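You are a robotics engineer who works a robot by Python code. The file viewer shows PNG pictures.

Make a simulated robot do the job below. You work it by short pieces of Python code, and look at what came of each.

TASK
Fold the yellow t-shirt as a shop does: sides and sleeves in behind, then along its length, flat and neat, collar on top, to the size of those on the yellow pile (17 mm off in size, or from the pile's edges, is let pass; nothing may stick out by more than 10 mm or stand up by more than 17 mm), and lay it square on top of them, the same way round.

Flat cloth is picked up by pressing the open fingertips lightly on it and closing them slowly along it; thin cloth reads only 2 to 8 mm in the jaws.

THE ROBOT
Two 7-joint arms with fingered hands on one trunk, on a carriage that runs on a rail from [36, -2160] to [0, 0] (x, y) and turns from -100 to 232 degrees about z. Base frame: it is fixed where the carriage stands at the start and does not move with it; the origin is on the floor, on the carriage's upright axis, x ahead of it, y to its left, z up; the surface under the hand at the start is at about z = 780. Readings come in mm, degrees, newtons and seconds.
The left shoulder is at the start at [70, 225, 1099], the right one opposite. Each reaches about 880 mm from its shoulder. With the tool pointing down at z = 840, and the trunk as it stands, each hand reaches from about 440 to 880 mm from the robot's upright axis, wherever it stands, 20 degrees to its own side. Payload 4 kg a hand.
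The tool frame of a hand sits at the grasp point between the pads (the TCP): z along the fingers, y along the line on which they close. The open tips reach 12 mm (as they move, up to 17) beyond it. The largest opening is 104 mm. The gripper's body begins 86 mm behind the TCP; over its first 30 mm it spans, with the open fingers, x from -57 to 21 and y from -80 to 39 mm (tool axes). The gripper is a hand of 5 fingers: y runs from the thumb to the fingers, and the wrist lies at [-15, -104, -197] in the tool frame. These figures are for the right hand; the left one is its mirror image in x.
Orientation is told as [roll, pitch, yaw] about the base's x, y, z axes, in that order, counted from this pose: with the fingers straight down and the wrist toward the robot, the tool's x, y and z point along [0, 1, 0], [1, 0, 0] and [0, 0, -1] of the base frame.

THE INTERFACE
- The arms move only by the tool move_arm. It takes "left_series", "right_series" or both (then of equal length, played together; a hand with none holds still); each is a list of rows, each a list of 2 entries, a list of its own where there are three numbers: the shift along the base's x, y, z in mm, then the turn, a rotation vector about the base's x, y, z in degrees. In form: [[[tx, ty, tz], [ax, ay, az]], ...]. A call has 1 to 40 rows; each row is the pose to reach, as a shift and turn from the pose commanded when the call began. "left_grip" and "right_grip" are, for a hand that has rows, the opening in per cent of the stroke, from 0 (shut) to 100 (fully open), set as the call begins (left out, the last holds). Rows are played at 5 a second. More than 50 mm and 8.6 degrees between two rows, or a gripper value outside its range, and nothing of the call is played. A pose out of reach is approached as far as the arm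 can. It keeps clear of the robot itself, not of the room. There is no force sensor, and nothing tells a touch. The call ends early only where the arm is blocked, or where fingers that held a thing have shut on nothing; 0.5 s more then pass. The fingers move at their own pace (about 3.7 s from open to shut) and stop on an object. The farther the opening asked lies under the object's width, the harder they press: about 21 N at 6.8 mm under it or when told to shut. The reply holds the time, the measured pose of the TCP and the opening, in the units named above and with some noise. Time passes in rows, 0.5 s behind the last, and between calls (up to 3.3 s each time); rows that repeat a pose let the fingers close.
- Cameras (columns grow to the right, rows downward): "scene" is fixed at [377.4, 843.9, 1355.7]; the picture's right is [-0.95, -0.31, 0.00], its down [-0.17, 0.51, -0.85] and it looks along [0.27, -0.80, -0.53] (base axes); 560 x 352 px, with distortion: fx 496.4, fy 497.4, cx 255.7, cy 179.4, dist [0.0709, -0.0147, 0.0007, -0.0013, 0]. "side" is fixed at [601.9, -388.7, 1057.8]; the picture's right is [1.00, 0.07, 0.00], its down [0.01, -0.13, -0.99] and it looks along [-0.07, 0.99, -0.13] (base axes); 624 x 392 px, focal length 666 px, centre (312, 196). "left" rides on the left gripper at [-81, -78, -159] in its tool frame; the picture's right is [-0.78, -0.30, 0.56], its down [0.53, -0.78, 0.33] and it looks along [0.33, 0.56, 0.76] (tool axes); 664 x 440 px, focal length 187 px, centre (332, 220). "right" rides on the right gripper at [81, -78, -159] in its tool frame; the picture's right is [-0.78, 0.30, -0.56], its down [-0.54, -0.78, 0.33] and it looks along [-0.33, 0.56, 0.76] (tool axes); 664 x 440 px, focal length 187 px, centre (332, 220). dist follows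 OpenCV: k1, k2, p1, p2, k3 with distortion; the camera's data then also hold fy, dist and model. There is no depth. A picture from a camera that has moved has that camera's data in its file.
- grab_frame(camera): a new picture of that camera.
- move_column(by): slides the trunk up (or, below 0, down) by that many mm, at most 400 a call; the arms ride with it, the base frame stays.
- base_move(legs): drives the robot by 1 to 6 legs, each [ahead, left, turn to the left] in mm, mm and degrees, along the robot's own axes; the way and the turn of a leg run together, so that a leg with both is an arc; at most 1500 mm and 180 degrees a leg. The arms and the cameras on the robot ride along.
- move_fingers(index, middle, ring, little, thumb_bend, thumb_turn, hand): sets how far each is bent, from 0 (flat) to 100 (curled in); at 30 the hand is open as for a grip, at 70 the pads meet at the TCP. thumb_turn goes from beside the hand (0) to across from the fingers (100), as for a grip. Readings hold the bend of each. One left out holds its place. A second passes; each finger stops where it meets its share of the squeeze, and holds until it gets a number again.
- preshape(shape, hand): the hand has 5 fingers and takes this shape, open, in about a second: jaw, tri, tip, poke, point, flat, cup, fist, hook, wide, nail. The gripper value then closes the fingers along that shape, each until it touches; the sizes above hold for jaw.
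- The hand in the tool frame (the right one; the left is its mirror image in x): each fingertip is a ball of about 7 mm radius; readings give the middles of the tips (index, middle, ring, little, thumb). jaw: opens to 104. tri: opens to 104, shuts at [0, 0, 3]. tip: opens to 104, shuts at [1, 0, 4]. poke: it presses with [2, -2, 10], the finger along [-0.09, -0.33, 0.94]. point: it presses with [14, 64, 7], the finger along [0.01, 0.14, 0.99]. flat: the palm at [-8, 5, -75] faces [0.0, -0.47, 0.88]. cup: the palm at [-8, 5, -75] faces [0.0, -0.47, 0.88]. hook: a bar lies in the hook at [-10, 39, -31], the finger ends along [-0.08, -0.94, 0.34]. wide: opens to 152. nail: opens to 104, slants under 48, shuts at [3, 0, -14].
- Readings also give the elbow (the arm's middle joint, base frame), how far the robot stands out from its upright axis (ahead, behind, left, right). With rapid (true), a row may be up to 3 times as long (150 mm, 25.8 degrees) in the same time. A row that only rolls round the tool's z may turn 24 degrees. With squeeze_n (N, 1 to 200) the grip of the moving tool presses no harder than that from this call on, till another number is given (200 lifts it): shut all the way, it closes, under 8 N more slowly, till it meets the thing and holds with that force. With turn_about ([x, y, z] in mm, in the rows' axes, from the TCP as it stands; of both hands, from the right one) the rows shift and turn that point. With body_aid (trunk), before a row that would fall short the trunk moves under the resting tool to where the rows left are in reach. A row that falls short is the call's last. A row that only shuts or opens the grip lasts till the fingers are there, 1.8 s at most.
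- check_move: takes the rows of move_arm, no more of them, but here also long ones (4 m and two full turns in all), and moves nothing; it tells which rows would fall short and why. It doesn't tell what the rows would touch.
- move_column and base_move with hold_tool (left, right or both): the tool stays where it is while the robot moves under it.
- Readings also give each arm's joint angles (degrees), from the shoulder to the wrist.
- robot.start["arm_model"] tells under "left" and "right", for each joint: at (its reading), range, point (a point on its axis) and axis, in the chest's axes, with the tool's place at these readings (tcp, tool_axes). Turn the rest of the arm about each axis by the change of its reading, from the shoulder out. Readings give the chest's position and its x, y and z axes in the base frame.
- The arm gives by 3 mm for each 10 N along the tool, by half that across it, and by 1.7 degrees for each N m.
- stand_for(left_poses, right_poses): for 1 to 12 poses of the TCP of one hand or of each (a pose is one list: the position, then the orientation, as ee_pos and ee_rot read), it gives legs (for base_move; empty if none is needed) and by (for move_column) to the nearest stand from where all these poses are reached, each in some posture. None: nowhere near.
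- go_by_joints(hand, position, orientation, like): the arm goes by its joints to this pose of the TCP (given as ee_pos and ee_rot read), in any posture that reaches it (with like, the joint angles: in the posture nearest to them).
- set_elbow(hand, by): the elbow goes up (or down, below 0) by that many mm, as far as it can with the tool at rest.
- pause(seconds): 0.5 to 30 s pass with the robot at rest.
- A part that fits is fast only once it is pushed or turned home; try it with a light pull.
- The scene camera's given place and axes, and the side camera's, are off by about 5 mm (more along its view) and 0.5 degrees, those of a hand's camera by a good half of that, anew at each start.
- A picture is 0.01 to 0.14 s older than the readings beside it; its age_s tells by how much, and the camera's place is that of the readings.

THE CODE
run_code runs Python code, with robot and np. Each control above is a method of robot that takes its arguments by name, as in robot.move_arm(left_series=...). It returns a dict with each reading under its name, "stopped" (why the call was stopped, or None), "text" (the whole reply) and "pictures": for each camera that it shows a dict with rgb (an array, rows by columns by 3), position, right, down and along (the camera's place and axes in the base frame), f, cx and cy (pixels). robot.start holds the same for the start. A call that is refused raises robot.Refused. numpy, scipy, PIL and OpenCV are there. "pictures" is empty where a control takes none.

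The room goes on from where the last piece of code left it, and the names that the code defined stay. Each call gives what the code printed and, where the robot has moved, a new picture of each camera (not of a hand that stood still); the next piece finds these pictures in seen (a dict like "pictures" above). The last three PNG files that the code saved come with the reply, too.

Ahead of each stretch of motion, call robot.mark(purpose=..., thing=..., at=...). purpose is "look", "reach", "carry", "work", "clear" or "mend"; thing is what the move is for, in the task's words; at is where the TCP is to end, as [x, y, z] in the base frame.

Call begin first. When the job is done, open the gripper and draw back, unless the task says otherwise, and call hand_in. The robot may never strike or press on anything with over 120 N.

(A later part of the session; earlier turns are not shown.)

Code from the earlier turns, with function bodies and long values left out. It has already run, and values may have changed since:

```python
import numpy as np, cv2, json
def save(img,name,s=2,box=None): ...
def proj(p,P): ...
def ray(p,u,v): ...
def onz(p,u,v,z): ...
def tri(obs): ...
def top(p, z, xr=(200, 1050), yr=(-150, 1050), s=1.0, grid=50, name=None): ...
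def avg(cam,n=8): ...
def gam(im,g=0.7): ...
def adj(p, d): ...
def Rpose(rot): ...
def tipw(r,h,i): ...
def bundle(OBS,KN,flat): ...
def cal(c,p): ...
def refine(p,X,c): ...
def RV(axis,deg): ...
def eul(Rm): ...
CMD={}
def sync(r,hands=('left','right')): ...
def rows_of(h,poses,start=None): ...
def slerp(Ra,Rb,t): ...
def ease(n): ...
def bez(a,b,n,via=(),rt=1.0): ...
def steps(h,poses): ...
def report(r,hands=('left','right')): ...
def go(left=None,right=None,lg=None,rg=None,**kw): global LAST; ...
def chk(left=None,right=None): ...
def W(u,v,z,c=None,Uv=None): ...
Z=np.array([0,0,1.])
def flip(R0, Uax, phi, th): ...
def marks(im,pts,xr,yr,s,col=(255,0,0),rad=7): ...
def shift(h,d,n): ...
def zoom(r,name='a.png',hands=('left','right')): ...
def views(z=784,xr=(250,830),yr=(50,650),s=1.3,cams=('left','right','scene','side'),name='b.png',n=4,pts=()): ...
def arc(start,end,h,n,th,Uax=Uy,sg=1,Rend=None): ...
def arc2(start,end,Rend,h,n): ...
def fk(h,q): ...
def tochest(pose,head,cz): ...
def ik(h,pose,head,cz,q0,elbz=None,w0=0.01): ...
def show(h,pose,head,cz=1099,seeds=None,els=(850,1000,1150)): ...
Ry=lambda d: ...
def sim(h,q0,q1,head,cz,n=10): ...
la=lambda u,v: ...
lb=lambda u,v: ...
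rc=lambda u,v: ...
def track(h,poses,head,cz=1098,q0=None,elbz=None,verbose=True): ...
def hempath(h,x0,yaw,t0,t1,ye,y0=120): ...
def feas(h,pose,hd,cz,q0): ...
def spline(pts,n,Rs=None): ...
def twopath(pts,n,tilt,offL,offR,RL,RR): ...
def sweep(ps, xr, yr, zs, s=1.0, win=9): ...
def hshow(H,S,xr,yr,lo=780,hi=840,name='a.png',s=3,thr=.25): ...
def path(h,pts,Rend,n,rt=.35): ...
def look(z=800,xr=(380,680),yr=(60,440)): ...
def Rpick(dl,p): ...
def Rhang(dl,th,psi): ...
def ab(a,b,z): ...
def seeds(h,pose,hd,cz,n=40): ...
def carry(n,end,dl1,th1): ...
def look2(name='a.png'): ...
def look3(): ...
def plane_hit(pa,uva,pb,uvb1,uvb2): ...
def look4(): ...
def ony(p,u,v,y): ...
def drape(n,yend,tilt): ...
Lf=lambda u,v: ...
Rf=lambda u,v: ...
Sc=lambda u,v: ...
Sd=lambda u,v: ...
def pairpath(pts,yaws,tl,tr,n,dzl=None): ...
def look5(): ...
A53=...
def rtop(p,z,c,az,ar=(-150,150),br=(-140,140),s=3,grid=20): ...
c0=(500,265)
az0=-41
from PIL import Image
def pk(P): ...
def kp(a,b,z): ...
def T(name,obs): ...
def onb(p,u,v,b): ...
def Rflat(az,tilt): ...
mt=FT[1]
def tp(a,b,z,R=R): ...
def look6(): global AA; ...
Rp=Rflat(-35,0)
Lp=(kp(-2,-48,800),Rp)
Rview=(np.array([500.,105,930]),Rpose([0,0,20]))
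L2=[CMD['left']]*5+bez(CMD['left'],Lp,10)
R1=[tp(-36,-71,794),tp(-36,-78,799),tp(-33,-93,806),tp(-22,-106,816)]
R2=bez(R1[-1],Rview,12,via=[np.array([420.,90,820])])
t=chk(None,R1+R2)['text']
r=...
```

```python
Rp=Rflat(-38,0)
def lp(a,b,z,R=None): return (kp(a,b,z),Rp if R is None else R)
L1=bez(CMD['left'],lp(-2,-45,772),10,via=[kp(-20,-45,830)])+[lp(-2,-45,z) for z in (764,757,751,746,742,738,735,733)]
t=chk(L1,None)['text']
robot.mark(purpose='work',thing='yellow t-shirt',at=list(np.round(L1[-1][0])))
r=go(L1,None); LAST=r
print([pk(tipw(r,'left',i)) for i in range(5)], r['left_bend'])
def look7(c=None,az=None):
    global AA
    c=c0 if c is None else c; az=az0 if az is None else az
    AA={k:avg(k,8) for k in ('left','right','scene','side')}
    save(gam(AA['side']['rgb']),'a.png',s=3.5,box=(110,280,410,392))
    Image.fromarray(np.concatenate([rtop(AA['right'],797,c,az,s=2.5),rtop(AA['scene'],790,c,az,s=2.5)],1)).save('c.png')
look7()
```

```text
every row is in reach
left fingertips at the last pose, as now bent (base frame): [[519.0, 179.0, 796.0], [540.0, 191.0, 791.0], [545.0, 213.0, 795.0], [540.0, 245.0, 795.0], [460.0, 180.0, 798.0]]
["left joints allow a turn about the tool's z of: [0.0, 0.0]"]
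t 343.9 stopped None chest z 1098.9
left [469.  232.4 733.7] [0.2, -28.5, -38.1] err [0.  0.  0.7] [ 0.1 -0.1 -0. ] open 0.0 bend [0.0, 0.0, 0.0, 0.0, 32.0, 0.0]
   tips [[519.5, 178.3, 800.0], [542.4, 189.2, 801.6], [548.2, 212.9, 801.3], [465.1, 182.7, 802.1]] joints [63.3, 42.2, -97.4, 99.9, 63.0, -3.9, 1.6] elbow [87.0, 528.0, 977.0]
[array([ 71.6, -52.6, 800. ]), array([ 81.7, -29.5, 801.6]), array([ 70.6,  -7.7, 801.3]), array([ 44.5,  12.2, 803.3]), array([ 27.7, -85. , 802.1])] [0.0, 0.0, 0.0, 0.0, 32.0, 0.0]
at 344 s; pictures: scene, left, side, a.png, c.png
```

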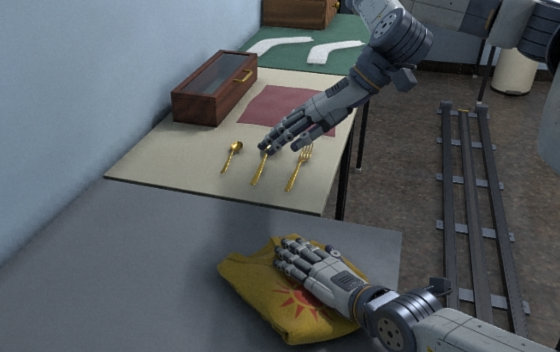

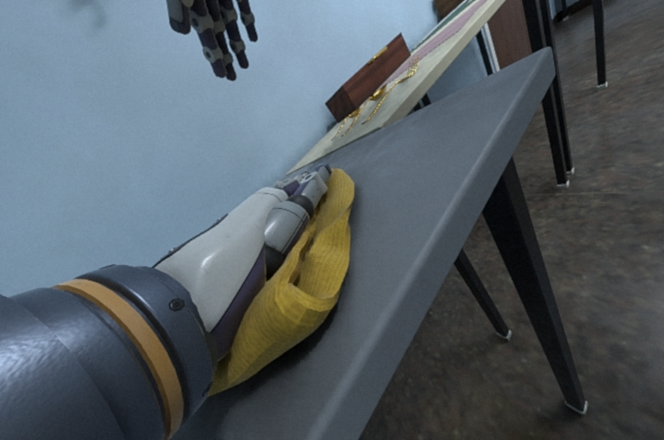

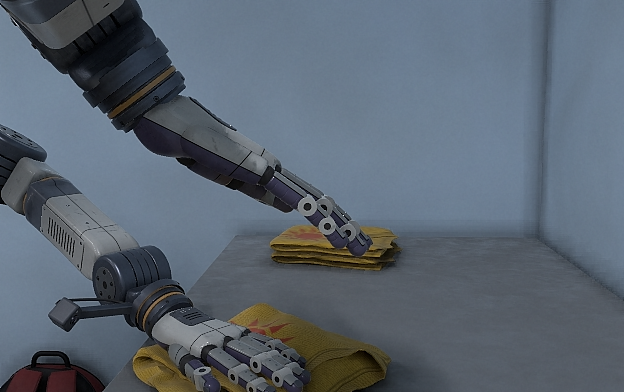

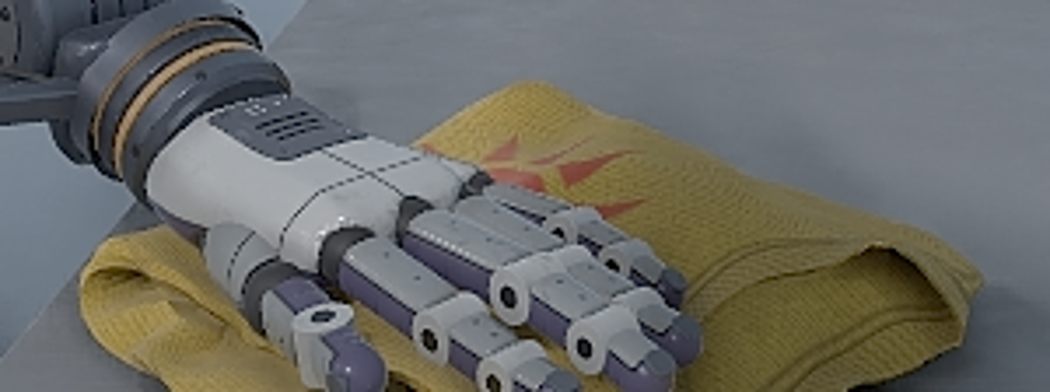

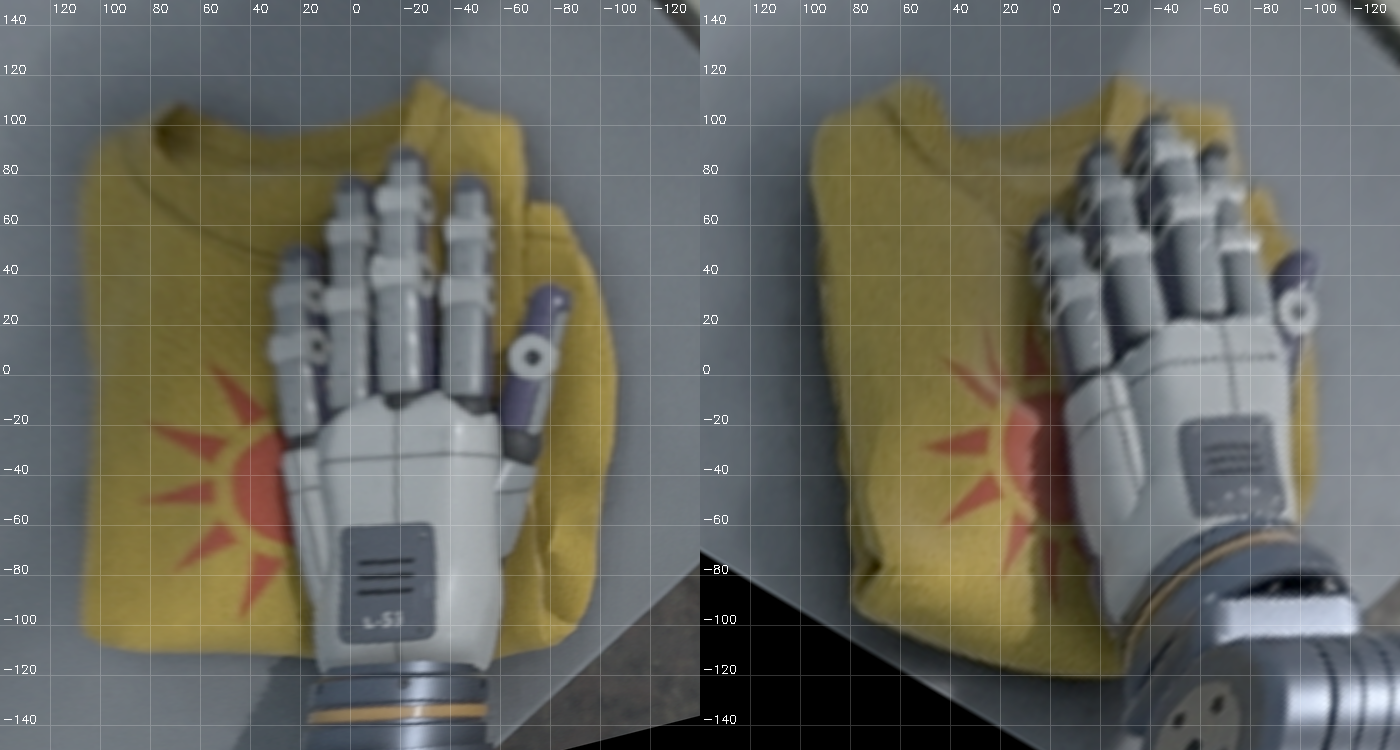

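```python
pl,Rl=CMD['left']
Cnow=kp(0,10,0); Ct=np.array([640.,225,0]); dyaw=40.5
def slide(pose,C0,C1,dy,n,z=None):
    p,R=pose; out=[]
    for i in range(1,n+1):
        s=0.5-0.5*np.cos(np.pi*i/n)
        Rz=RV(Z,dy*s); q=C0+(C1-C0)*s+Rz@(p-C0)
        if z is not None: q[2]=z
        out.append((q,Rz@R))
    return out
L1=[(pl-Z*2,Rl),(pl-Z*3,Rl)]+slide((pl,Rl),Cnow,Ct,dyaw,18,z=730)
t=chk(L1,None)['text']; print(np.round(L1[-1][0]))
if 'every row is in reach' in t:
    robot.mark(purpose='mend',thing='yellow t-shirt',at=list(np.round(L1[-1][0])))
    r=go(L1,None); LAST=r
    c0=(640,225); az0=0
    uu=np.array([1.,0,0]); vv=np.array([0,1.,0])
    look7()
```

```text
every row is in reach
left fingertips at the last pose, as now bent (base frame): [[711.0, 161.0, 797.0], [721.0, 185.0, 797.0], [711.0, 206.0, 798.0], [684.0, 227.0, 799.0], [667.0, 130.0, 798.0]]
[638. 170. 730.]
["left joints allow a turn about the tool's z of: [50.0, -10.0]"]
t 348.4 stopped None chest z 1098.4
left [637.1 169.5 731.7] [0.0, -28.6, 2.3] err [-0.4 -0.5  1.7] [ 0.  -0.1 -0.2] open 96.0 bend [0.0, 0.0, 0.0, 0.0, 70.0, 0.0]
   tips [[710.3, 160.2, 798.3], [720.9, 184.2, 799.8], [710.0, 206.1, 799.3], [666.0, 131.0, 800.6]] joints [33.8, -1.2, -50.4, 75.8, -12.0, -42.1, 40.9] elbow [156.0, 299.0, 823.0]
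at 349 s; pictures: scene, left, side, a.png, c.png
```

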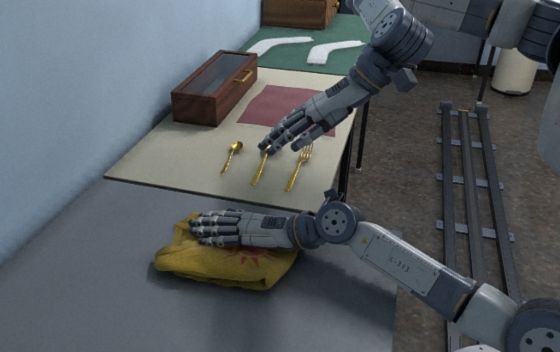

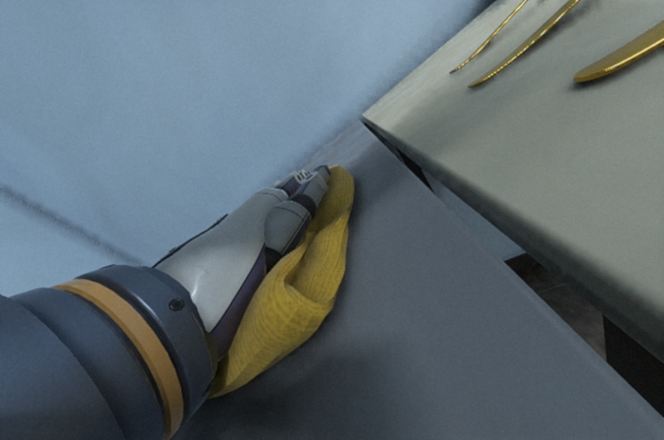

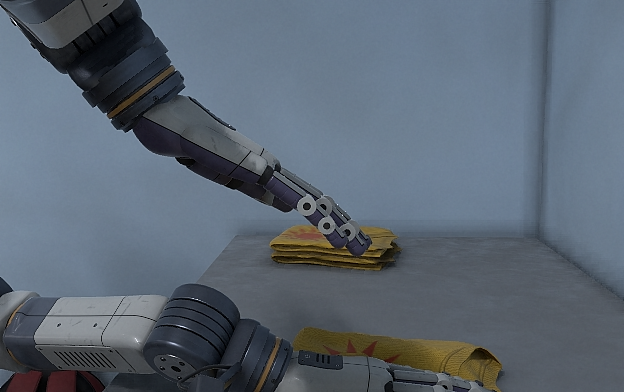

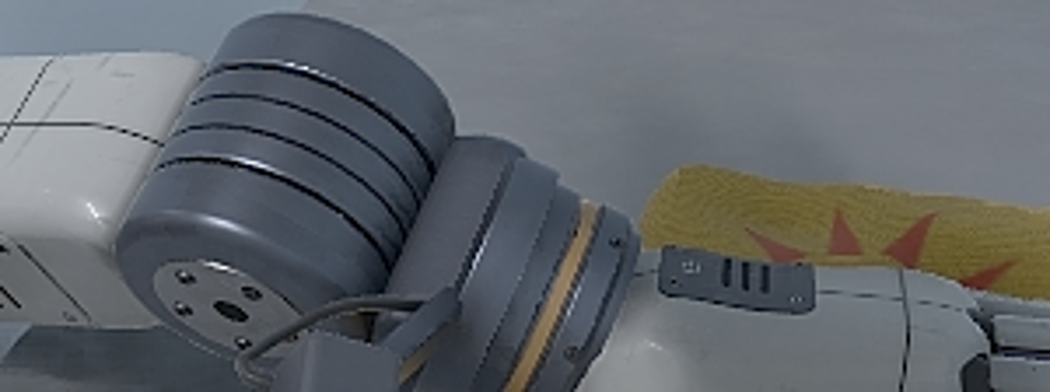

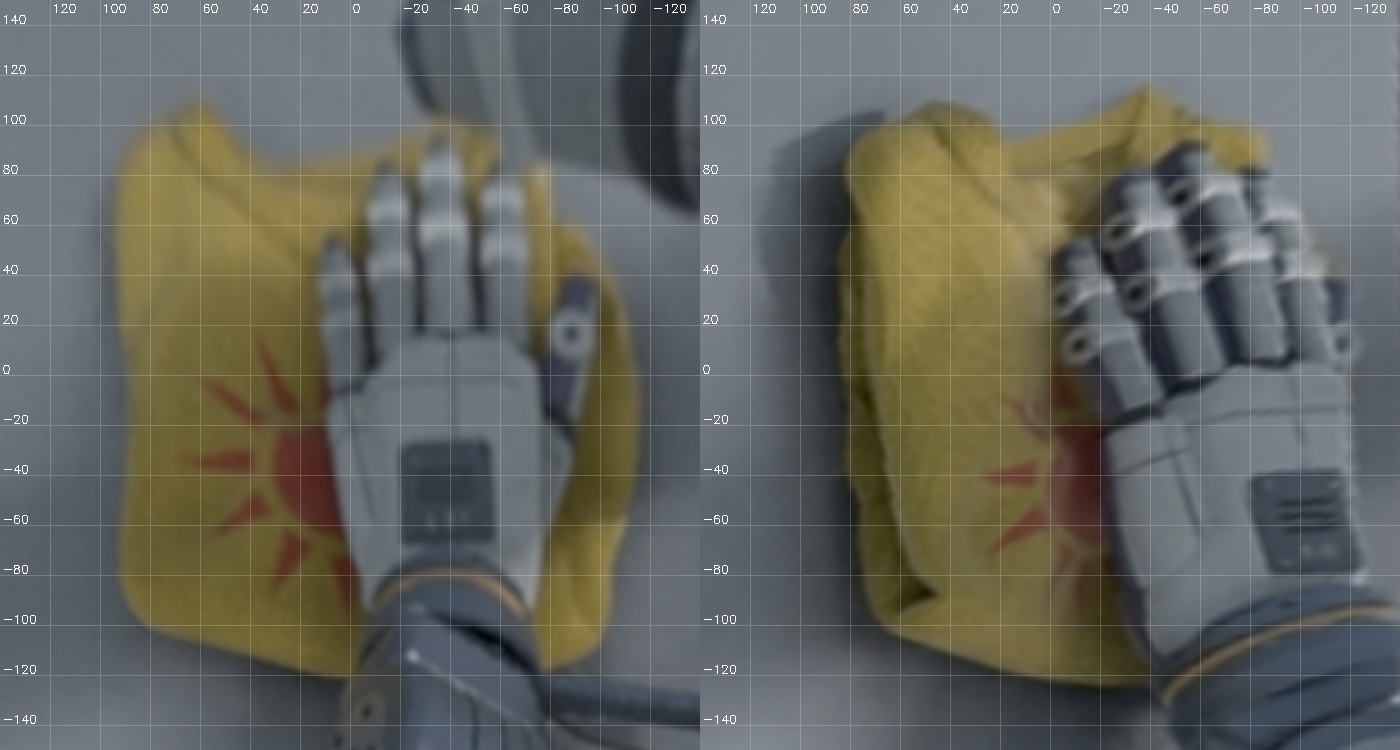

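```python
def swing(y,x0,x1,p0,p1,y0,y1,n=24,zc=797,hmax=None):
    out=[]; cx=(x0+x1)/2; rx=(x0-x1)/2; hz=rx*0.93 if hmax is None else hmax
    for i in range(n+1):
        s=i/n; th=np.pi*s
        out.append((np.array([cx+rx*np.cos(th),y,zc+hz*np.sin(th)]),Rpose([0,p0+(p1-p0)*s,y0+(y1-y0)*s])))
    return out
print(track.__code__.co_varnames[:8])
qL=np.array([20,40,-30,80,40,-70,10.]); 
for head in (10,15,20,25):
    for h,y,yaw1 in (('left',295,-20),('right',160,35)):
        for p1 in (-5,-30):
            P=swing(y,725,325,8,p1,0,yaw1,n=8)
            q0=np.array(LAST['right_joint angles']) if h=='right' else np.array([60,50,-70,110,70,-80,10.])
            print('==',head,h,p1)
            try: o=track(h,P,head,q0=q0,verbose=(head==15))
            except Exception as e: print(e)
```

```text
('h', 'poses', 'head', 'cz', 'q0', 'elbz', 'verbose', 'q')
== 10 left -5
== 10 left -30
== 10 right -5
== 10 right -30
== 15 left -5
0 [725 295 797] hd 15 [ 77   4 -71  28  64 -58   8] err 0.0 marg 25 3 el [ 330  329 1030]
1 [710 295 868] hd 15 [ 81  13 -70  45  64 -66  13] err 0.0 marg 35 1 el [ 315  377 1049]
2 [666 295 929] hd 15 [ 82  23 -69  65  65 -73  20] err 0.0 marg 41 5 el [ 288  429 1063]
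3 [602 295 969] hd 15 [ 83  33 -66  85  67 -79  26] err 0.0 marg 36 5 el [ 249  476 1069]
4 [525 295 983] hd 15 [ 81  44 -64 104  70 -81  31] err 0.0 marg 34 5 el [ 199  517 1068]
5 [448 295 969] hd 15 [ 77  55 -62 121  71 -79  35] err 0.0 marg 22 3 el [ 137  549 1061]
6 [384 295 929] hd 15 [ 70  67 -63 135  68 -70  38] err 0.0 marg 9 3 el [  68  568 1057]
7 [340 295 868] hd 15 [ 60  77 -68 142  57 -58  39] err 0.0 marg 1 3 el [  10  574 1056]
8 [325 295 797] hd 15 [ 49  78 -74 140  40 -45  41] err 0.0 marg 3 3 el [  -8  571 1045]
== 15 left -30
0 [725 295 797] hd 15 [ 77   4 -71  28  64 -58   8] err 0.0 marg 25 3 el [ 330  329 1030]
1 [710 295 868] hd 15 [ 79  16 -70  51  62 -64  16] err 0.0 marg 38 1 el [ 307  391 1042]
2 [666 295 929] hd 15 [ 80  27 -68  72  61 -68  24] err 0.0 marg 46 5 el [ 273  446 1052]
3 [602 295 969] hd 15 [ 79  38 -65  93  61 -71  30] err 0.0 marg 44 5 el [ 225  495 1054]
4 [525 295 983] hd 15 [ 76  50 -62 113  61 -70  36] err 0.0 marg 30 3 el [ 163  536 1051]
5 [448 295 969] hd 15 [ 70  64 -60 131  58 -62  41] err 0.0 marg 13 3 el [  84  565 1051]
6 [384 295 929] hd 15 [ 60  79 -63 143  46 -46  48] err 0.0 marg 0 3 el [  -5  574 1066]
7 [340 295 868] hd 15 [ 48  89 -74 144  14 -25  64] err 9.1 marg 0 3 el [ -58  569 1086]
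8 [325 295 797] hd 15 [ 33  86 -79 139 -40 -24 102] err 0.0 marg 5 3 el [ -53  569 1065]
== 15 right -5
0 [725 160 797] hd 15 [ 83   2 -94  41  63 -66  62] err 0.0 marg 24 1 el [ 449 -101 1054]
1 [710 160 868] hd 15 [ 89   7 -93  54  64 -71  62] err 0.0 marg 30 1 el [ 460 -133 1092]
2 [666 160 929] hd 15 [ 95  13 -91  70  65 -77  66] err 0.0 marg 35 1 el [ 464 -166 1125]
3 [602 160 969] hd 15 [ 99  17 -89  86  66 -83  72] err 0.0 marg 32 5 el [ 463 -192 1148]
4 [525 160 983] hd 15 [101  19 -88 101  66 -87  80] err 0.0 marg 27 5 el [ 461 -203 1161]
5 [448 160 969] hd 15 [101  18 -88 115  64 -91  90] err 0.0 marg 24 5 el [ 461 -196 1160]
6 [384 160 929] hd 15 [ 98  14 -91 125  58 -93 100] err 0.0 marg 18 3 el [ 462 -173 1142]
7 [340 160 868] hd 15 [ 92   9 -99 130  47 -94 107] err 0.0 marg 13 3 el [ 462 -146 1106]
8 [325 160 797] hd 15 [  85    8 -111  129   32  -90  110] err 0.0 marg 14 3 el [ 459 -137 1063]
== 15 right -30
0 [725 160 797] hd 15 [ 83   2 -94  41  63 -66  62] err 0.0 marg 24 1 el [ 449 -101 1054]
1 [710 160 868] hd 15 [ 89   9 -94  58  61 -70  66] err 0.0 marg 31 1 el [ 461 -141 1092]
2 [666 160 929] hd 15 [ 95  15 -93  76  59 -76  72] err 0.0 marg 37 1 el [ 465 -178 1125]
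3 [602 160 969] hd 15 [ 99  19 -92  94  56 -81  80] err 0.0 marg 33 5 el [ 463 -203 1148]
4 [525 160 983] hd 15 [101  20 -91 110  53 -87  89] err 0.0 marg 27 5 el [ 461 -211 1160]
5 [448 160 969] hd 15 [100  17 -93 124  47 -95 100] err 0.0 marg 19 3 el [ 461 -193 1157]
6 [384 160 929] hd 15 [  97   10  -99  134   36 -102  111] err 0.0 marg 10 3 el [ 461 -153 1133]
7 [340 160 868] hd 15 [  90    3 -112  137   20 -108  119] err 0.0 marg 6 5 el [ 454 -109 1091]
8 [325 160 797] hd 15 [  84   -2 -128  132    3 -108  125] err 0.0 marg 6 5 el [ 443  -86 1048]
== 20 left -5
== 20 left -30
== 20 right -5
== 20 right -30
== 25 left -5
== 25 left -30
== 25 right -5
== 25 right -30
at 349 s; pictures: none, as the robot has not moved
```

```python
for head in (25.4,19):
    for h,y,p0,yaw0,p1,yaw1 in (('left',295,-6,0,-10,-35),('left',295,0,-15,-10,-45),('right',160,15,0,-5,35)):
        P=swing(y,722,322,p0,p1,yaw0,yaw1,n=6)
        q0=np.array(LAST['right_joint angles']) if h=='right' else np.array([60,50,-70,110,70,-80,10.])
        print('==',head,h,p0,p1)
        o=track(h,P,head,q0=q0,verbose=True)
```

```text
== 25.4 left -6 -10
0 [722 295 797] hd 25 [ 74  -4 -72  32  58 -44  12] err 0.0 marg 19 1 el [ 279  337 1012]
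1 [695 295 890] hd 25 [ 79   7 -70  52  61 -55  13] err 0.0 marg 29 1 el [ 260  396 1039]
2 [622 295 958] hd 25 [ 81  20 -68  76  64 -64  17] err 0.0 marg 42 1 el [ 217  461 1054]
3 [522 295 983] hd 25 [ 79  34 -64 100  69 -68  20] err 0.0 marg 43 3 el [ 152  516 1053]
4 [422 295 958] hd 25 [ 73  49 -62 120  73 -65  20] err 0.0 marg 23 3 el [  68  553 1039]
5 [349 295 890] hd 25 [ 63  62 -65 132  70 -53  14] err 0.0 marg 12 3 el [ -15  566 1025]
6 [322 295 797] hd 25 [ 51  66 -72 129  65 -39   2] err 0.0 marg 14 3 el [ -49  561 1005]
== 25.4 left 0 -10
0 [722 295 797] hd 25 [ 79 -13 -68   7  81 -46 -28] err 8.9 marg 4 3 el [ 299  285 1043]
1 [695 295 890] hd 25 [ 83   1 -70  36  79 -58 -15] err 0.0 marg 24 1 el [ 278  367 1061]
2 [622 295 958] hd 25 [ 84  18 -69  67  79 -65  -4] err 0.0 marg 40 1 el [ 227  451 1069]
3 [522 295 983] hd 25 [ 82  33 -66  93  82 -68   2] err 0.0 marg 47 5 el [ 159  512 1063]
4 [422 295 958] hd 25 [ 75  48 -64 114  85 -64   3] err 0.0 marg 29 3 el [  74  552 1045]
5 [349 295 890] hd 25 [ 64  61 -66 127  84 -53  -4] err 0.0 marg 17 3 el [  -8  566 1027]
6 [322 295 797] hd 25 [ 53  65 -72 125  82 -40 -19] err 0.0 marg 19 3 el [ -42  561 1004]
== 25.4 right 15 -5
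0 [722 160 797] hd 25 [ 83  19 -93  53  68 -72  64] err 0.0 marg 42 1 el [ 493 -118 1059]
1 [695 160 890] hd 25 [ 91  25 -91  68  68 -79  65] err 0.0 marg 36 5 el [ 500 -152 1105]
2 [622 160 958] hd 25 [ 98  30 -89  89  69 -86  72] err 0.0 marg 29 5 el [ 498 -185 1139]
3 [522 160 983] hd 25 [101  32 -87 109  70 -92  83] err 0.0 marg 23 5 el [ 495 -195 1156]
4 [422 160 958] hd 25 [100  28 -88 126  66 -96  98] err 0.0 marg 18 3 el [ 496 -172 1153]
5 [349 160 890] hd 25 [ 93  20 -96 136  53 -99 111] err 0.0 marg 8 3 el [ 496 -122 1115]
6 [322 160 797] hd 25 [  84   16 -112  136   31  -97  116] err 0.0 marg 8 3 el [ 489  -99 1056]
== 19 left -6 -10
0 [722 295 797] hd 19 [ 71  10 -70  48  51 -48  21] err 0.0 marg 32 1 el [284 378 995]
1 [695 295 890] hd 19 [ 76  18 -67  63  57 -58  18] err 0.0 marg 40 1 el [ 269  421 1027]
2 [622 295 958] hd 19 [ 78  29 -64  84  62 -66  20] err 0.0 marg 48 5 el [ 227  477 1044]
3 [522 295 983] hd 19 [ 76  43 -61 106  69 -70  23] err 0.0 marg 37 3 el [ 162  527 1047]
4 [422 295 958] hd 19 [ 70  59 -59 125  73 -65  23] err 0.0 marg 18 3 el [  74  562 1042]
5 [349 295 890] hd 19 [ 59  73 -63 136  70 -49  17] err 0.0 marg 7 3 el [ -13  572 1046]
6 [322 295 797] hd 19 [ 47  76 -71 133  62 -34   7] err 0.0 marg 10 3 el [ -38  569 1034]
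== 19 left 0 -10
0 [722 295 797] hd 19 [ 75   3 -66  30  71 -51 -13] err 0.0 marg 26 1 el [ 305  345 1017]
1 [695 295 890] hd 19 [ 79  14 -65  50  72 -61  -7] err 0.0 marg 36 1 el [ 284  402 1040]
2 [622 295 958] hd 19 [ 79  27 -62  75  75 -69   0] err 0.0 marg 46 5 el [ 239  466 1050]
3 [522 295 983] hd 19 [ 77  41 -59  99  80 -71   5] err 0.0 marg 43 5 el [ 171  521 1046]
4 [422 295 958] hd 19 [ 69  57 -56 120  84 -66   5] err 0.0 marg 24 3 el [  82  558 1037]
5 [349 295 890] hd 19 [ 57  71 -59 131  84 -51  -3] err 0.0 marg 12 3 el [  -6  571 1039]
6 [322 295 797] hd 19 [ 45  74 -67 129  81 -36 -17] err 0.0 marg 14 3 el [ -34  568 1027]
== 19 right 15 -5
0 [722 160 797] hd 19 [ 83   6 -91  40  68 -70  57] err 0.0 marg 29 1 el [ 464  -95 1054]
1 [695 160 890] hd 19 [ 91  14 -90  59  68 -77  60] err 0.0 marg 36 1 el [ 476 -140 1101]
2 [622 160 958] hd 19 [ 97  21 -88  81  69 -85  68] err 0.0 marg 30 5 el [ 478 -180 1136]
3 [522 160 983] hd 19 [100  23 -86 103  69 -90  80] err 0.0 marg 24 5 el [ 475 -198 1154]
4 [422 160 958] hd 19 [ 99  21 -87 121  65 -94  94] err 0.0 marg 20 5 el [ 476 -182 1148]
5 [349 160 890] hd 19 [ 92  14 -95 132  52 -97 106] err 0.0 marg 12 3 el [ 476 -142 1111]
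6 [322 160 797] hd 19 [  84   11 -110  132   31  -93  111] err 0.0 marg 11 3 el [ 471 -124 1053]
at 349 s; pictures: none, as the robot has not moved
```

```python
pl,Rl=CMD['left']
L1=bez((pl,Rl),(np.array([650.,250,850]),Rpose([0,-18,0])),8,via=[pl+Z*60])
r=go(L1,None)
r=robot.preshape(shape='jaw',hand='left')
r=robot.preshape(shape='jaw',hand='right'); LAST=r
Lg=(np.array([722.,295,850]),Rpose([0,-6,0])); Rg=(np.array([730.,160,850]),Rpose([0,12,0]))
L2=bez(CMD['left'],Lg,11); R2=bez(CMD['right'],Rg,11,via=[np.array([680.,140,915])])
t=chk(L2,R2)['text']
if 'every row is in reach' in t:
    robot.mark(purpose='mend',thing='yellow t-shirt',at=[722,295,795])
    r=go(L2,R2,lg=30,rg=30); LAST=r
    AA={k:avg(k,8) for k in ('left','right','scene','side')}
    Image.fromarray(np.concatenate([rtop(AA['left'],795,c0,az0,s=2.5),rtop(AA['right'],795,c0,az0,s=2.5)],1)).save('c.png')
    save(gam(AA['scene']['rgb']),'a.png',s=5,box=(130,190,330,310))
    save(gam(AA['side']['rgb']),'b.png',s=4,box=(270,260,540,392))
```

```text
["left joints allow a turn about the tool's z of: [90.0, -30.0]"]
t 350.8 stopped None chest z 1098.9
left [650.  250.5 850.5] [-0.1, -17.9, 0.1] err [0.  0.5 0.5] [-0.1  0.1  0.1] open 96.0 bend [0.0, 0.0, 0.0, 0.0, 32.0, 0.0]
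   tips [[733.9, 238.5, 902.4], [745.5, 262.0, 901.7], [735.5, 284.3, 903.1], [689.2, 210.1, 912.5]] joints [51.1, 5.3, -45.3, 79.6, 19.7, -61.4, 23.3] elbow [206.0, 366.0, 897.0]
every row is in reach
left fingertips at the last pose, as now bent (base frame): [[781.0, 289.0, 853.0], [781.0, 306.0, 852.0], [782.0, 323.0, 856.0], [777.0, 338.0, 875.0], [663.0, 295.0, 843.0]]
right fingertips at the last pose, as now bent (base frame): [[787.0, 166.0, 836.0], [789.0, 149.0, 833.0], [790.0, 133.0, 837.0], [792.0, 116.0, 857.0], [674.0, 166.0, 859.0]]
["left joints allow a turn about the tool's z of: [20.0, -50.0]", "right joints allow a turn about the tool's z of: [40.0, -80.0]"]
t 355.4 stopped None chest z 1098.5
left [721.4 294.6 850.1] [-0.2, -6.3, -0.1] err [-0.6 -0.4  0.1] [-0.2 -0.3 -0.1] open 31.0 bend [58.0, 58.0, 58.0, 57.0, 59.0, 100.0]
   tips [[744.3, 288.2, 848.4], [744.8, 305.5, 848.4], [744.4, 322.5, 852.7], [697.2, 294.6, 844.2]] joints [71.6, -4.8, -49.5, 37.6, 39.9, -55.0, 8.1] elbow [278.0, 333.0, 1004.0]
right [729.  159.9 849.5] [0.0, 12.0, 0.0] err [-1.  -0.1 -0.5] [-0.  0. -0.] open 31.7 bend [58.0, 58.0, 58.0, 58.0, 58.0, 100.0]
   tips [[751.2, 166.0, 841.1], [750.1, 149.1, 841.1], [751.6, 133.1, 844.6], [704.6, 159.5, 850.5]] joints [88.9, 20.9, -94.7, 56.8, 69.2, -73.8, 65.6] elbow [497.0, -126.0, 1091.0]
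at 355 s; pictures: scene, right, left, side, c.png, a.png, b.png
```

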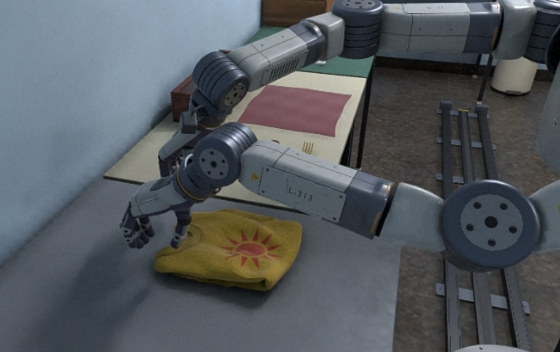

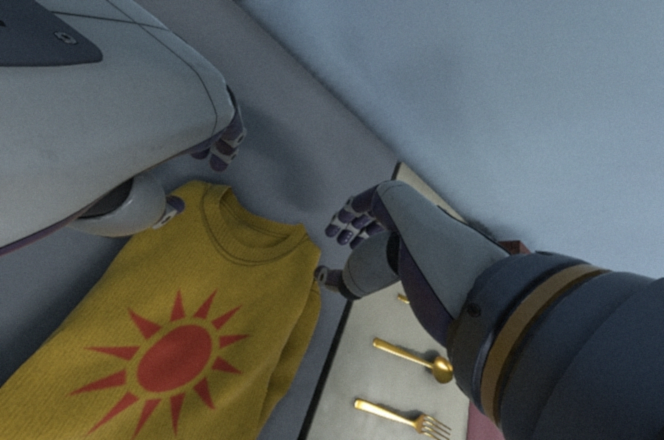

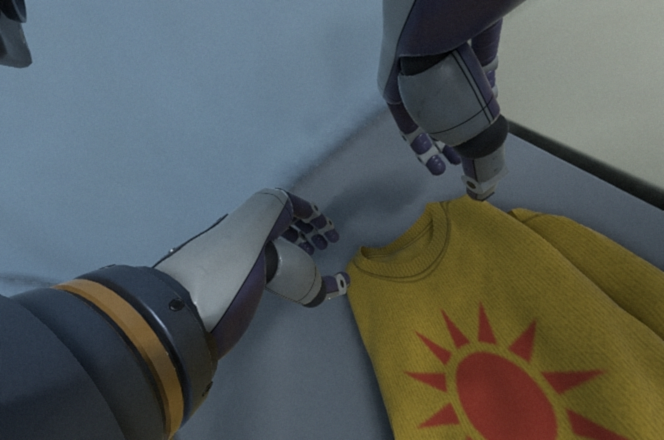

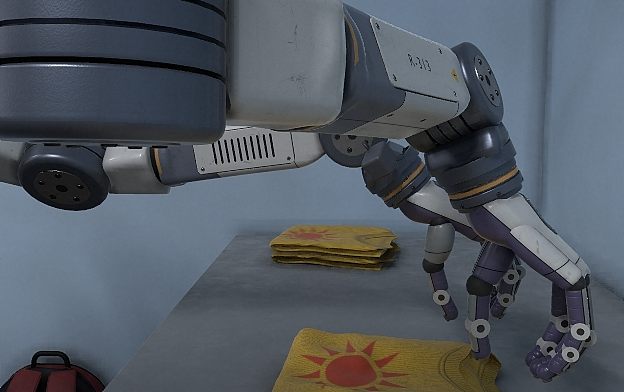

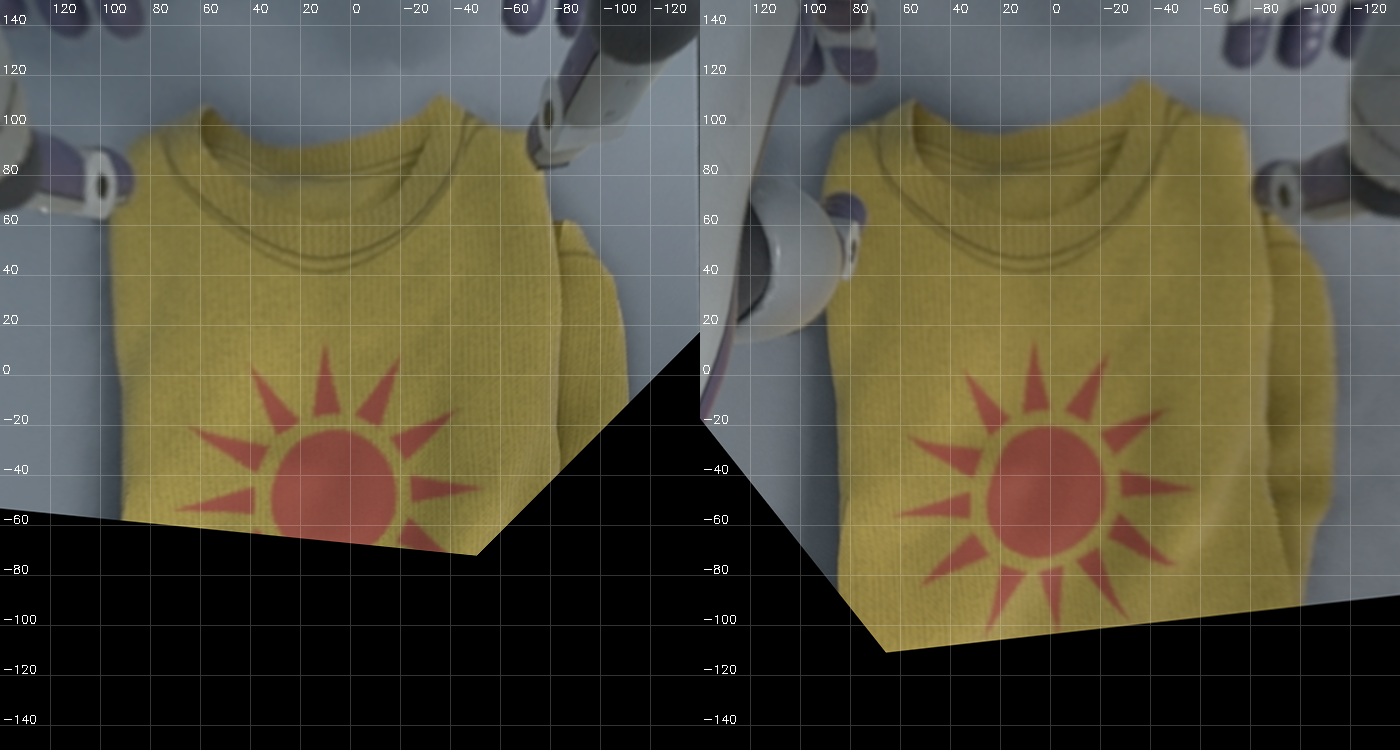

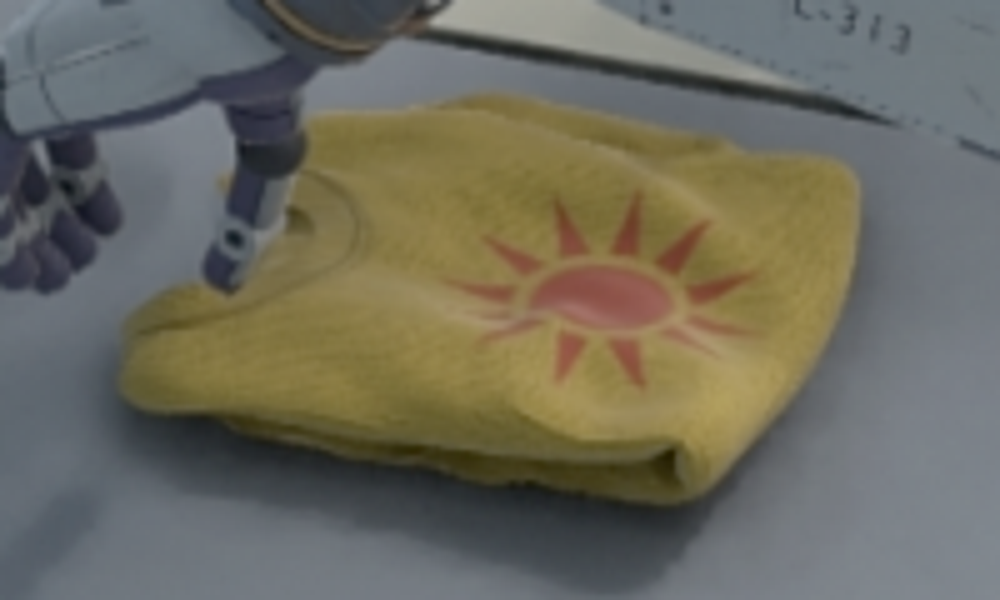

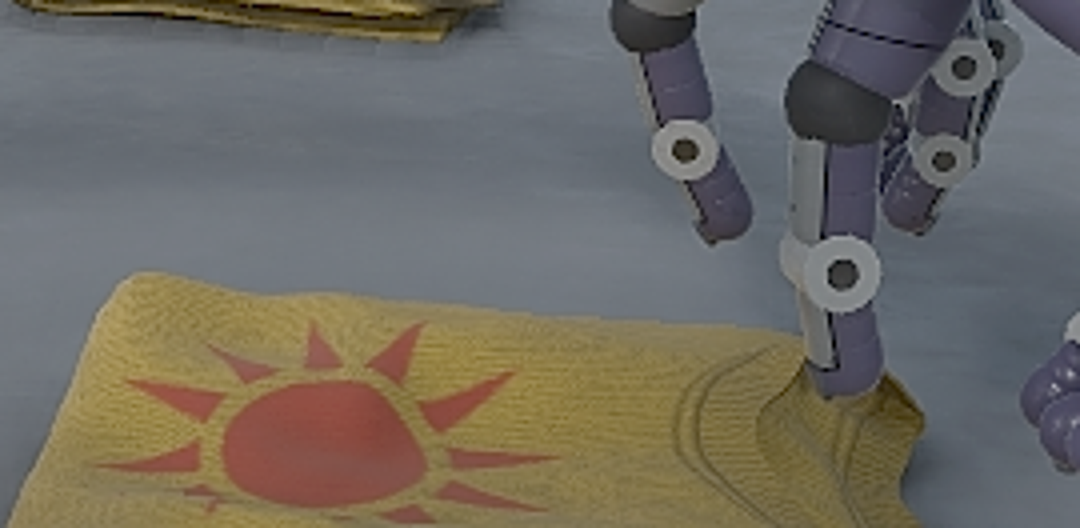

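```python
def campos(h,pose): return pose[0]+pose[1]@np.array([81. if h=='right' else -81.,-78,-159])
def wrist(h,pose): return pose[0]+pose[1]@np.array([-15. if h=='right' else 15.,-104,-197])
def shoulder(h,head,cz=1098): return RV(Z,head)@np.array([70,225. if h=='left' else -225.,0])+np.array([0,0,cz])
print('now cams',np.round(campos('left',CMD['left'])),np.round(campos('right',CMD['right'])), np.linalg.norm(wrist('left',CMD['left'])-shoulder('left',25.4)))
TJ={'right':np.array([[6,22,4],[-11,22,4],[-28,23,0],[0,-24,3.5]]),'left':np.array([[-6,22,4],[11,22,4],[28,23,0],[0,-24,3.5]])}
for head in (25.4,18):
  for rl,pl_,yl,rr,pr_,yr_ in [(-15,-6,0,10,14,0),(-15,6,0,15,12,0),(-10,4,0,15,16,5),(0,4,0,15,20,10),(-10,4,10,15,16,10)]:
    Lq=(np.array([734.,299,797]),Rpose([rl,pl_,yl])); Rq=(np.array([738.,165,797]),Rpose([rr,pr_,yr_]))
    print(head,(rl,pl_,yl,rr,pr_,yr_),'dL %.0f dR %.0f'%(np.linalg.norm(wrist('left',Lq)-shoulder('left',head)),np.linalg.norm(wrist('right',Rq)-shoulder('right',head))),'cams',np.round(campos('left',Lq)-campos('right',Rq)),'tipz',np.round((TJ['left']@Lq[1].T)[:,2],1),np.round((TJ['right']@Rq[1].T)[:,2],1))
```

```text
now cams [ 628.  214. 1000.] [ 687.  241. 1022.] 639.008306307703
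25.4 (-15, -6, 0, 10, 14, 0) dL 670 dR 605 cams [-65.  45. -19.] tipz [ 0.  -4.4 -4.8 -5.9] [ -8.1 -11.  -10.3   2.5]
25.4 (-15, 6, 0, 15, 12, 0) dL 704 dR 591 cams [-23.  60.  -5.] tipz [-4.6 -9.  -9.6 -0.9] [ -6.8 -11.1 -11.9   1.7]
25.4 (-10, 4, 0, 15, 16, 5) dL 694 dR 606 cams [-40.  47. -14.] tipz [-4.4 -7.4 -6.5 -1.8] [ -8.3 -12.5 -13.3   3.4]
25.4 (0, 4, 0, 15, 20, 10) dL 689 dR 624 cams [-51.  19. -27.] tipz [-5.5 -5.5 -1.6 -1.8] [ -9.7 -13.8 -14.7   5. ]
25.4 (-10, 4, 10, 15, 16, 10) dL 685 dR 610 cams [-27.  39. -14.] tipz [-4.4 -7.4 -6.5 -1.8] [ -8.3 -12.5 -13.3   3.4]
18 (-15, -6, 0, 10, 14, 0) dL 640 dR 635 cams [-65.  45. -19.] tipz [ 0.  -4.4 -4.8 -5.9] [ -8.1 -11.  -10.3   2.5]
18 (-15, 6, 0, 15, 12, 0) dL 674 dR 621 cams [-23.  60.  -5.] tipz [-4.6 -9.  -9.6 -0.9] [ -6.8 -11.1 -11.9   1.7]
18 (-10, 4, 0, 15, 16, 5) dL 664 dR 636 cams [-40.  47. -14.] tipz [-4.4 -7.4 -6.5 -1.8] [ -8.3 -12.5 -13.3   3.4]
18 (0, 4, 0, 15, 20, 10) dL 659 dR 653 cams [-51.  19. -27.] tipz [-5.5 -5.5 -1.6 -1.8] [ -9.7 -13.8 -14.7   5. ]
18 (-10, 4, 10, 15, 16, 10) dL 655 dR 640 cams [-27.  39. -14.] tipz [-4.4 -7.4 -6.5 -1.8] [ -8.3 -12.5 -13.3   3.4]
at 355 s; pictures: none, as the robot has not moved
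```

```python
robot.mark(purpose='mend',thing='yellow t-shirt',at=[734,299,798])
r=robot.base_move(legs=[[0,0,-10]],hold_tool='both'); sync(r); LAST=r
report(r); print(r['robot x, y, heading'])
RLg=Rpose([-12,5,-10]); RRg=Rpose([10,13,14])
Lq=(np.array([734.,298,798]),RLg); Rq=(np.array([738.,167,799.3]),RRg)
L1=bez(CMD['left'],Lq,9,via=[Lq[0]+np.array([0,0,35.])],rt=0.7); R1=bez(CMD['right'],Rq,9,via=[Rq[0]+np.array([0,0,35.])],rt=0.7)
print(np.round(campos('left',Lq)-campos('right',Rq)))
t=chk(L1,R1)['text']
```

```text
t 357.8 stopped None chest z 1098.4
left [721.8 296.  850.2] [0.1, -6.2, 0.0] err [0. 0. 0.] [0. 0. 0.] open 30.8 bend [58.0, 58.0, 58.0, 57.0, 59.0, 100.0]
   tips [[744.7, 289.7, 848.5], [745.2, 307.0, 848.5], [744.7, 323.9, 852.9], [697.6, 296.0, 844.4]] joints [65.5, 12.8, -48.2, 57.6, 38.0, -62.0, 16.6] elbow [289.0, 378.0, 972.0]
right [729.3 160.8 849.7] [0.1, 12.0, 0.2] err [0. 0. 0.] [0. 0. 0.] open 31.7 bend [58.0, 58.0, 58.0, 58.0, 58.0, 100.0]
   tips [[751.5, 167.0, 841.3], [750.5, 150.1, 841.3], [752.0, 134.1, 844.8], [704.9, 160.3, 850.7]] joints [87.3, 0.3, -91.4, 35.4, 69.5, -71.5, 54.4] elbow [450.0, -89.0, 1082.0]
[1.1, -1.4, 15.7]
[-25.  55.  -7.]
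left hand would fall short: row 6, 7, 8, 9 (row 6: the arm is stretched; short by 4.0 mm and 2.0 degrees; no clear posture reaches the last pose from here; it does with the tool turned by [18.0, -24.0, 3.0] degrees about the base axes; with body_aid the robot looks for a place from which the rows are in reach)
left fingertips at the last pose, as now bent (base frame): [[755.0, 288.0, 793.0], [758.0, 304.0, 790.0], [761.0, 321.0, 790.0], [767.0, 336.0, 799.0], [710.0, 302.0, 797.0]]
right fingertips at the last pose, as now bent (base frame): [[757.0, 179.0, 791.0], [760.0, 162.0, 789.0], [765.0, 146.0, 790.0], [773.0, 131.0, 798.0], [714.0, 162.0, 802.0]]
at 358 s; pictures: scene, side
```

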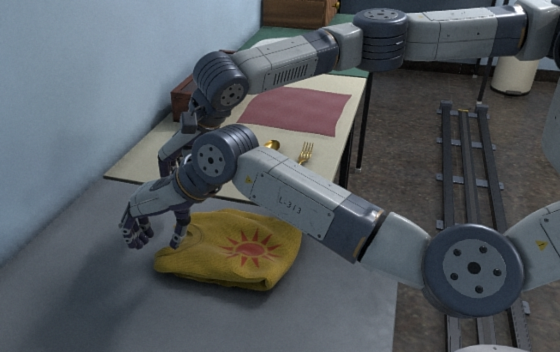

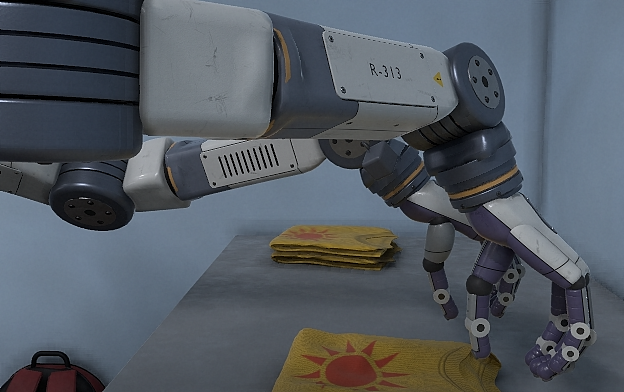

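```python
for rl,pl_,yl in [(-12,2,-4),(-12,1,0),(-12,-1,0),(-14,-3,0)]:
    RLg=Rpose([rl,pl_,yl]); Lq=(np.array([733.,298,798]),RLg)
    L1=bez(CMD['left'],Lq,9,via=[Lq[0]+np.array([-3,0,35.])],rt=0.8)
    print((rl,pl_,yl),np.round(np.linalg.norm(wrist('left',Lq)-shoulder('left',15.7))),np.round(campos('left',Lq)-campos('right',Rq)),np.round((TJ['left']@Lq[1].T)[:,2],1))
    t=chk(L1,R1)['text']
    if 'every row is in reach' in t: break
```

```text
(-12, 2, -4) 654.0 [-31.  48. -10.] [-3.4 -7.  -6.6 -2.6]
every row is in reach
left fingertips at the last pose, as now bent (base frame): [[755.0, 290.0, 795.0], [756.0, 306.0, 791.0], [758.0, 324.0, 791.0], [762.0, 340.0, 800.0], [709.0, 299.0, 796.0]]
right fingertips at the last pose, as now bent (base frame): [[757.0, 179.0, 791.0], [760.0, 162.0, 789.0], [765.0, 146.0, 790.0], [773.0, 131.0, 798.0], [714.0, 162.0, 802.0]]
at 358 s; pictures: scene, side
```

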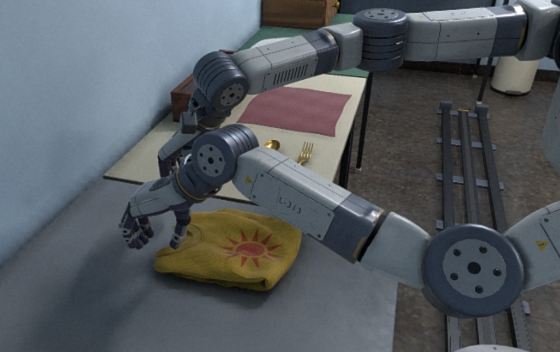

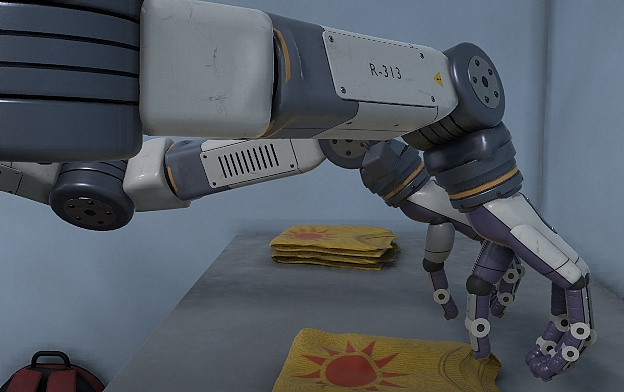

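```python
RRg=Rpose([11,14,17]); Rq=(np.array([739.,165,799.6]),RRg)
R1=bez(CMD['right'],Rq,9,via=[Rq[0]+np.array([0,0,35.])],rt=0.7)
print(np.round(campos('left',Lq)-campos('right',Rq)))
t=chk(L1,R1)['text']
if 'every row is in reach' in t:
    r=go(L1,R1); LAST=r
    def look8():
        global AA
        AA={k:avg(k,8) for k in ('left','right','scene','side')}
        im=np.concatenate([gam(AA['left']['rgb'])[170:330,250:450],gam(AA['right']['rgb'])[170:330,215:415]],1)
        save(im,'c.png',s=3.5)
        save(gam(AA['scene']['rgb']),'a.png',s=6,box=(115,200,265,300))
        save(gam(AA['side']['rgb']),'b.png',s=5,box=(400,290,600,392))
    look8()
```

```text
[-34.  55. -12.]
every row is in reach
left fingertips at the last pose, as now bent (base frame): [[755.0, 290.0, 795.0], [756.0, 306.0, 791.0], [758.0, 324.0, 791.0], [762.0, 340.0, 800.0], [709.0, 299.0, 796.0]]
right fingertips at the last pose, as now bent (base frame): [[758.0, 178.0, 791.0], [761.0, 161.0, 788.0], [767.0, 146.0, 789.0], [776.0, 131.0, 797.0], [716.0, 159.0, 803.0]]
["left joints allow a turn about the tool's z of: [0.0, -50.0]", "right joints allow a turn about the tool's z of: [20.0, -20.0]"]
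t 360.0 stopped None chest z 1098.5
left [733.  297.9 799.5] [-12.1, 2.1, -4.0] err [ 0.  -0.1  1.5] [-0.1  0.1  0. ] open 31.0 bend [58.0, 58.0, 58.0, 57.0, 59.0, 100.0]
   tips [[754.9, 289.3, 795.9], [756.5, 306.2, 792.2], [757.7, 323.6, 793.0], [708.2, 299.0, 797.3]] joints [71.8, 3.2, -40.4, 23.9, 55.6, -57.1, -8.0] elbow [321.0, 329.0, 1007.0]
right [738.1 165.  799.8] [11.1, 14.0, 17.1] err [-0.9  0.   0.2] [0.1 0.  0.1] open 31.7 bend [58.0, 58.0, 58.0, 58.0, 58.0, 100.0]
   tips [[757.4, 177.9, 791.8], [760.4, 161.5, 788.7], [766.0, 146.1, 789.1], [714.7, 158.2, 801.7]] joints [80.2, 1.1, -82.2, 26.6, 77.6, -59.7, 29.2] elbow [448.0, -95.0, 1043.0]
at 360 s; pictures: scene, right, left, side, c.png, a.png, b.png
```

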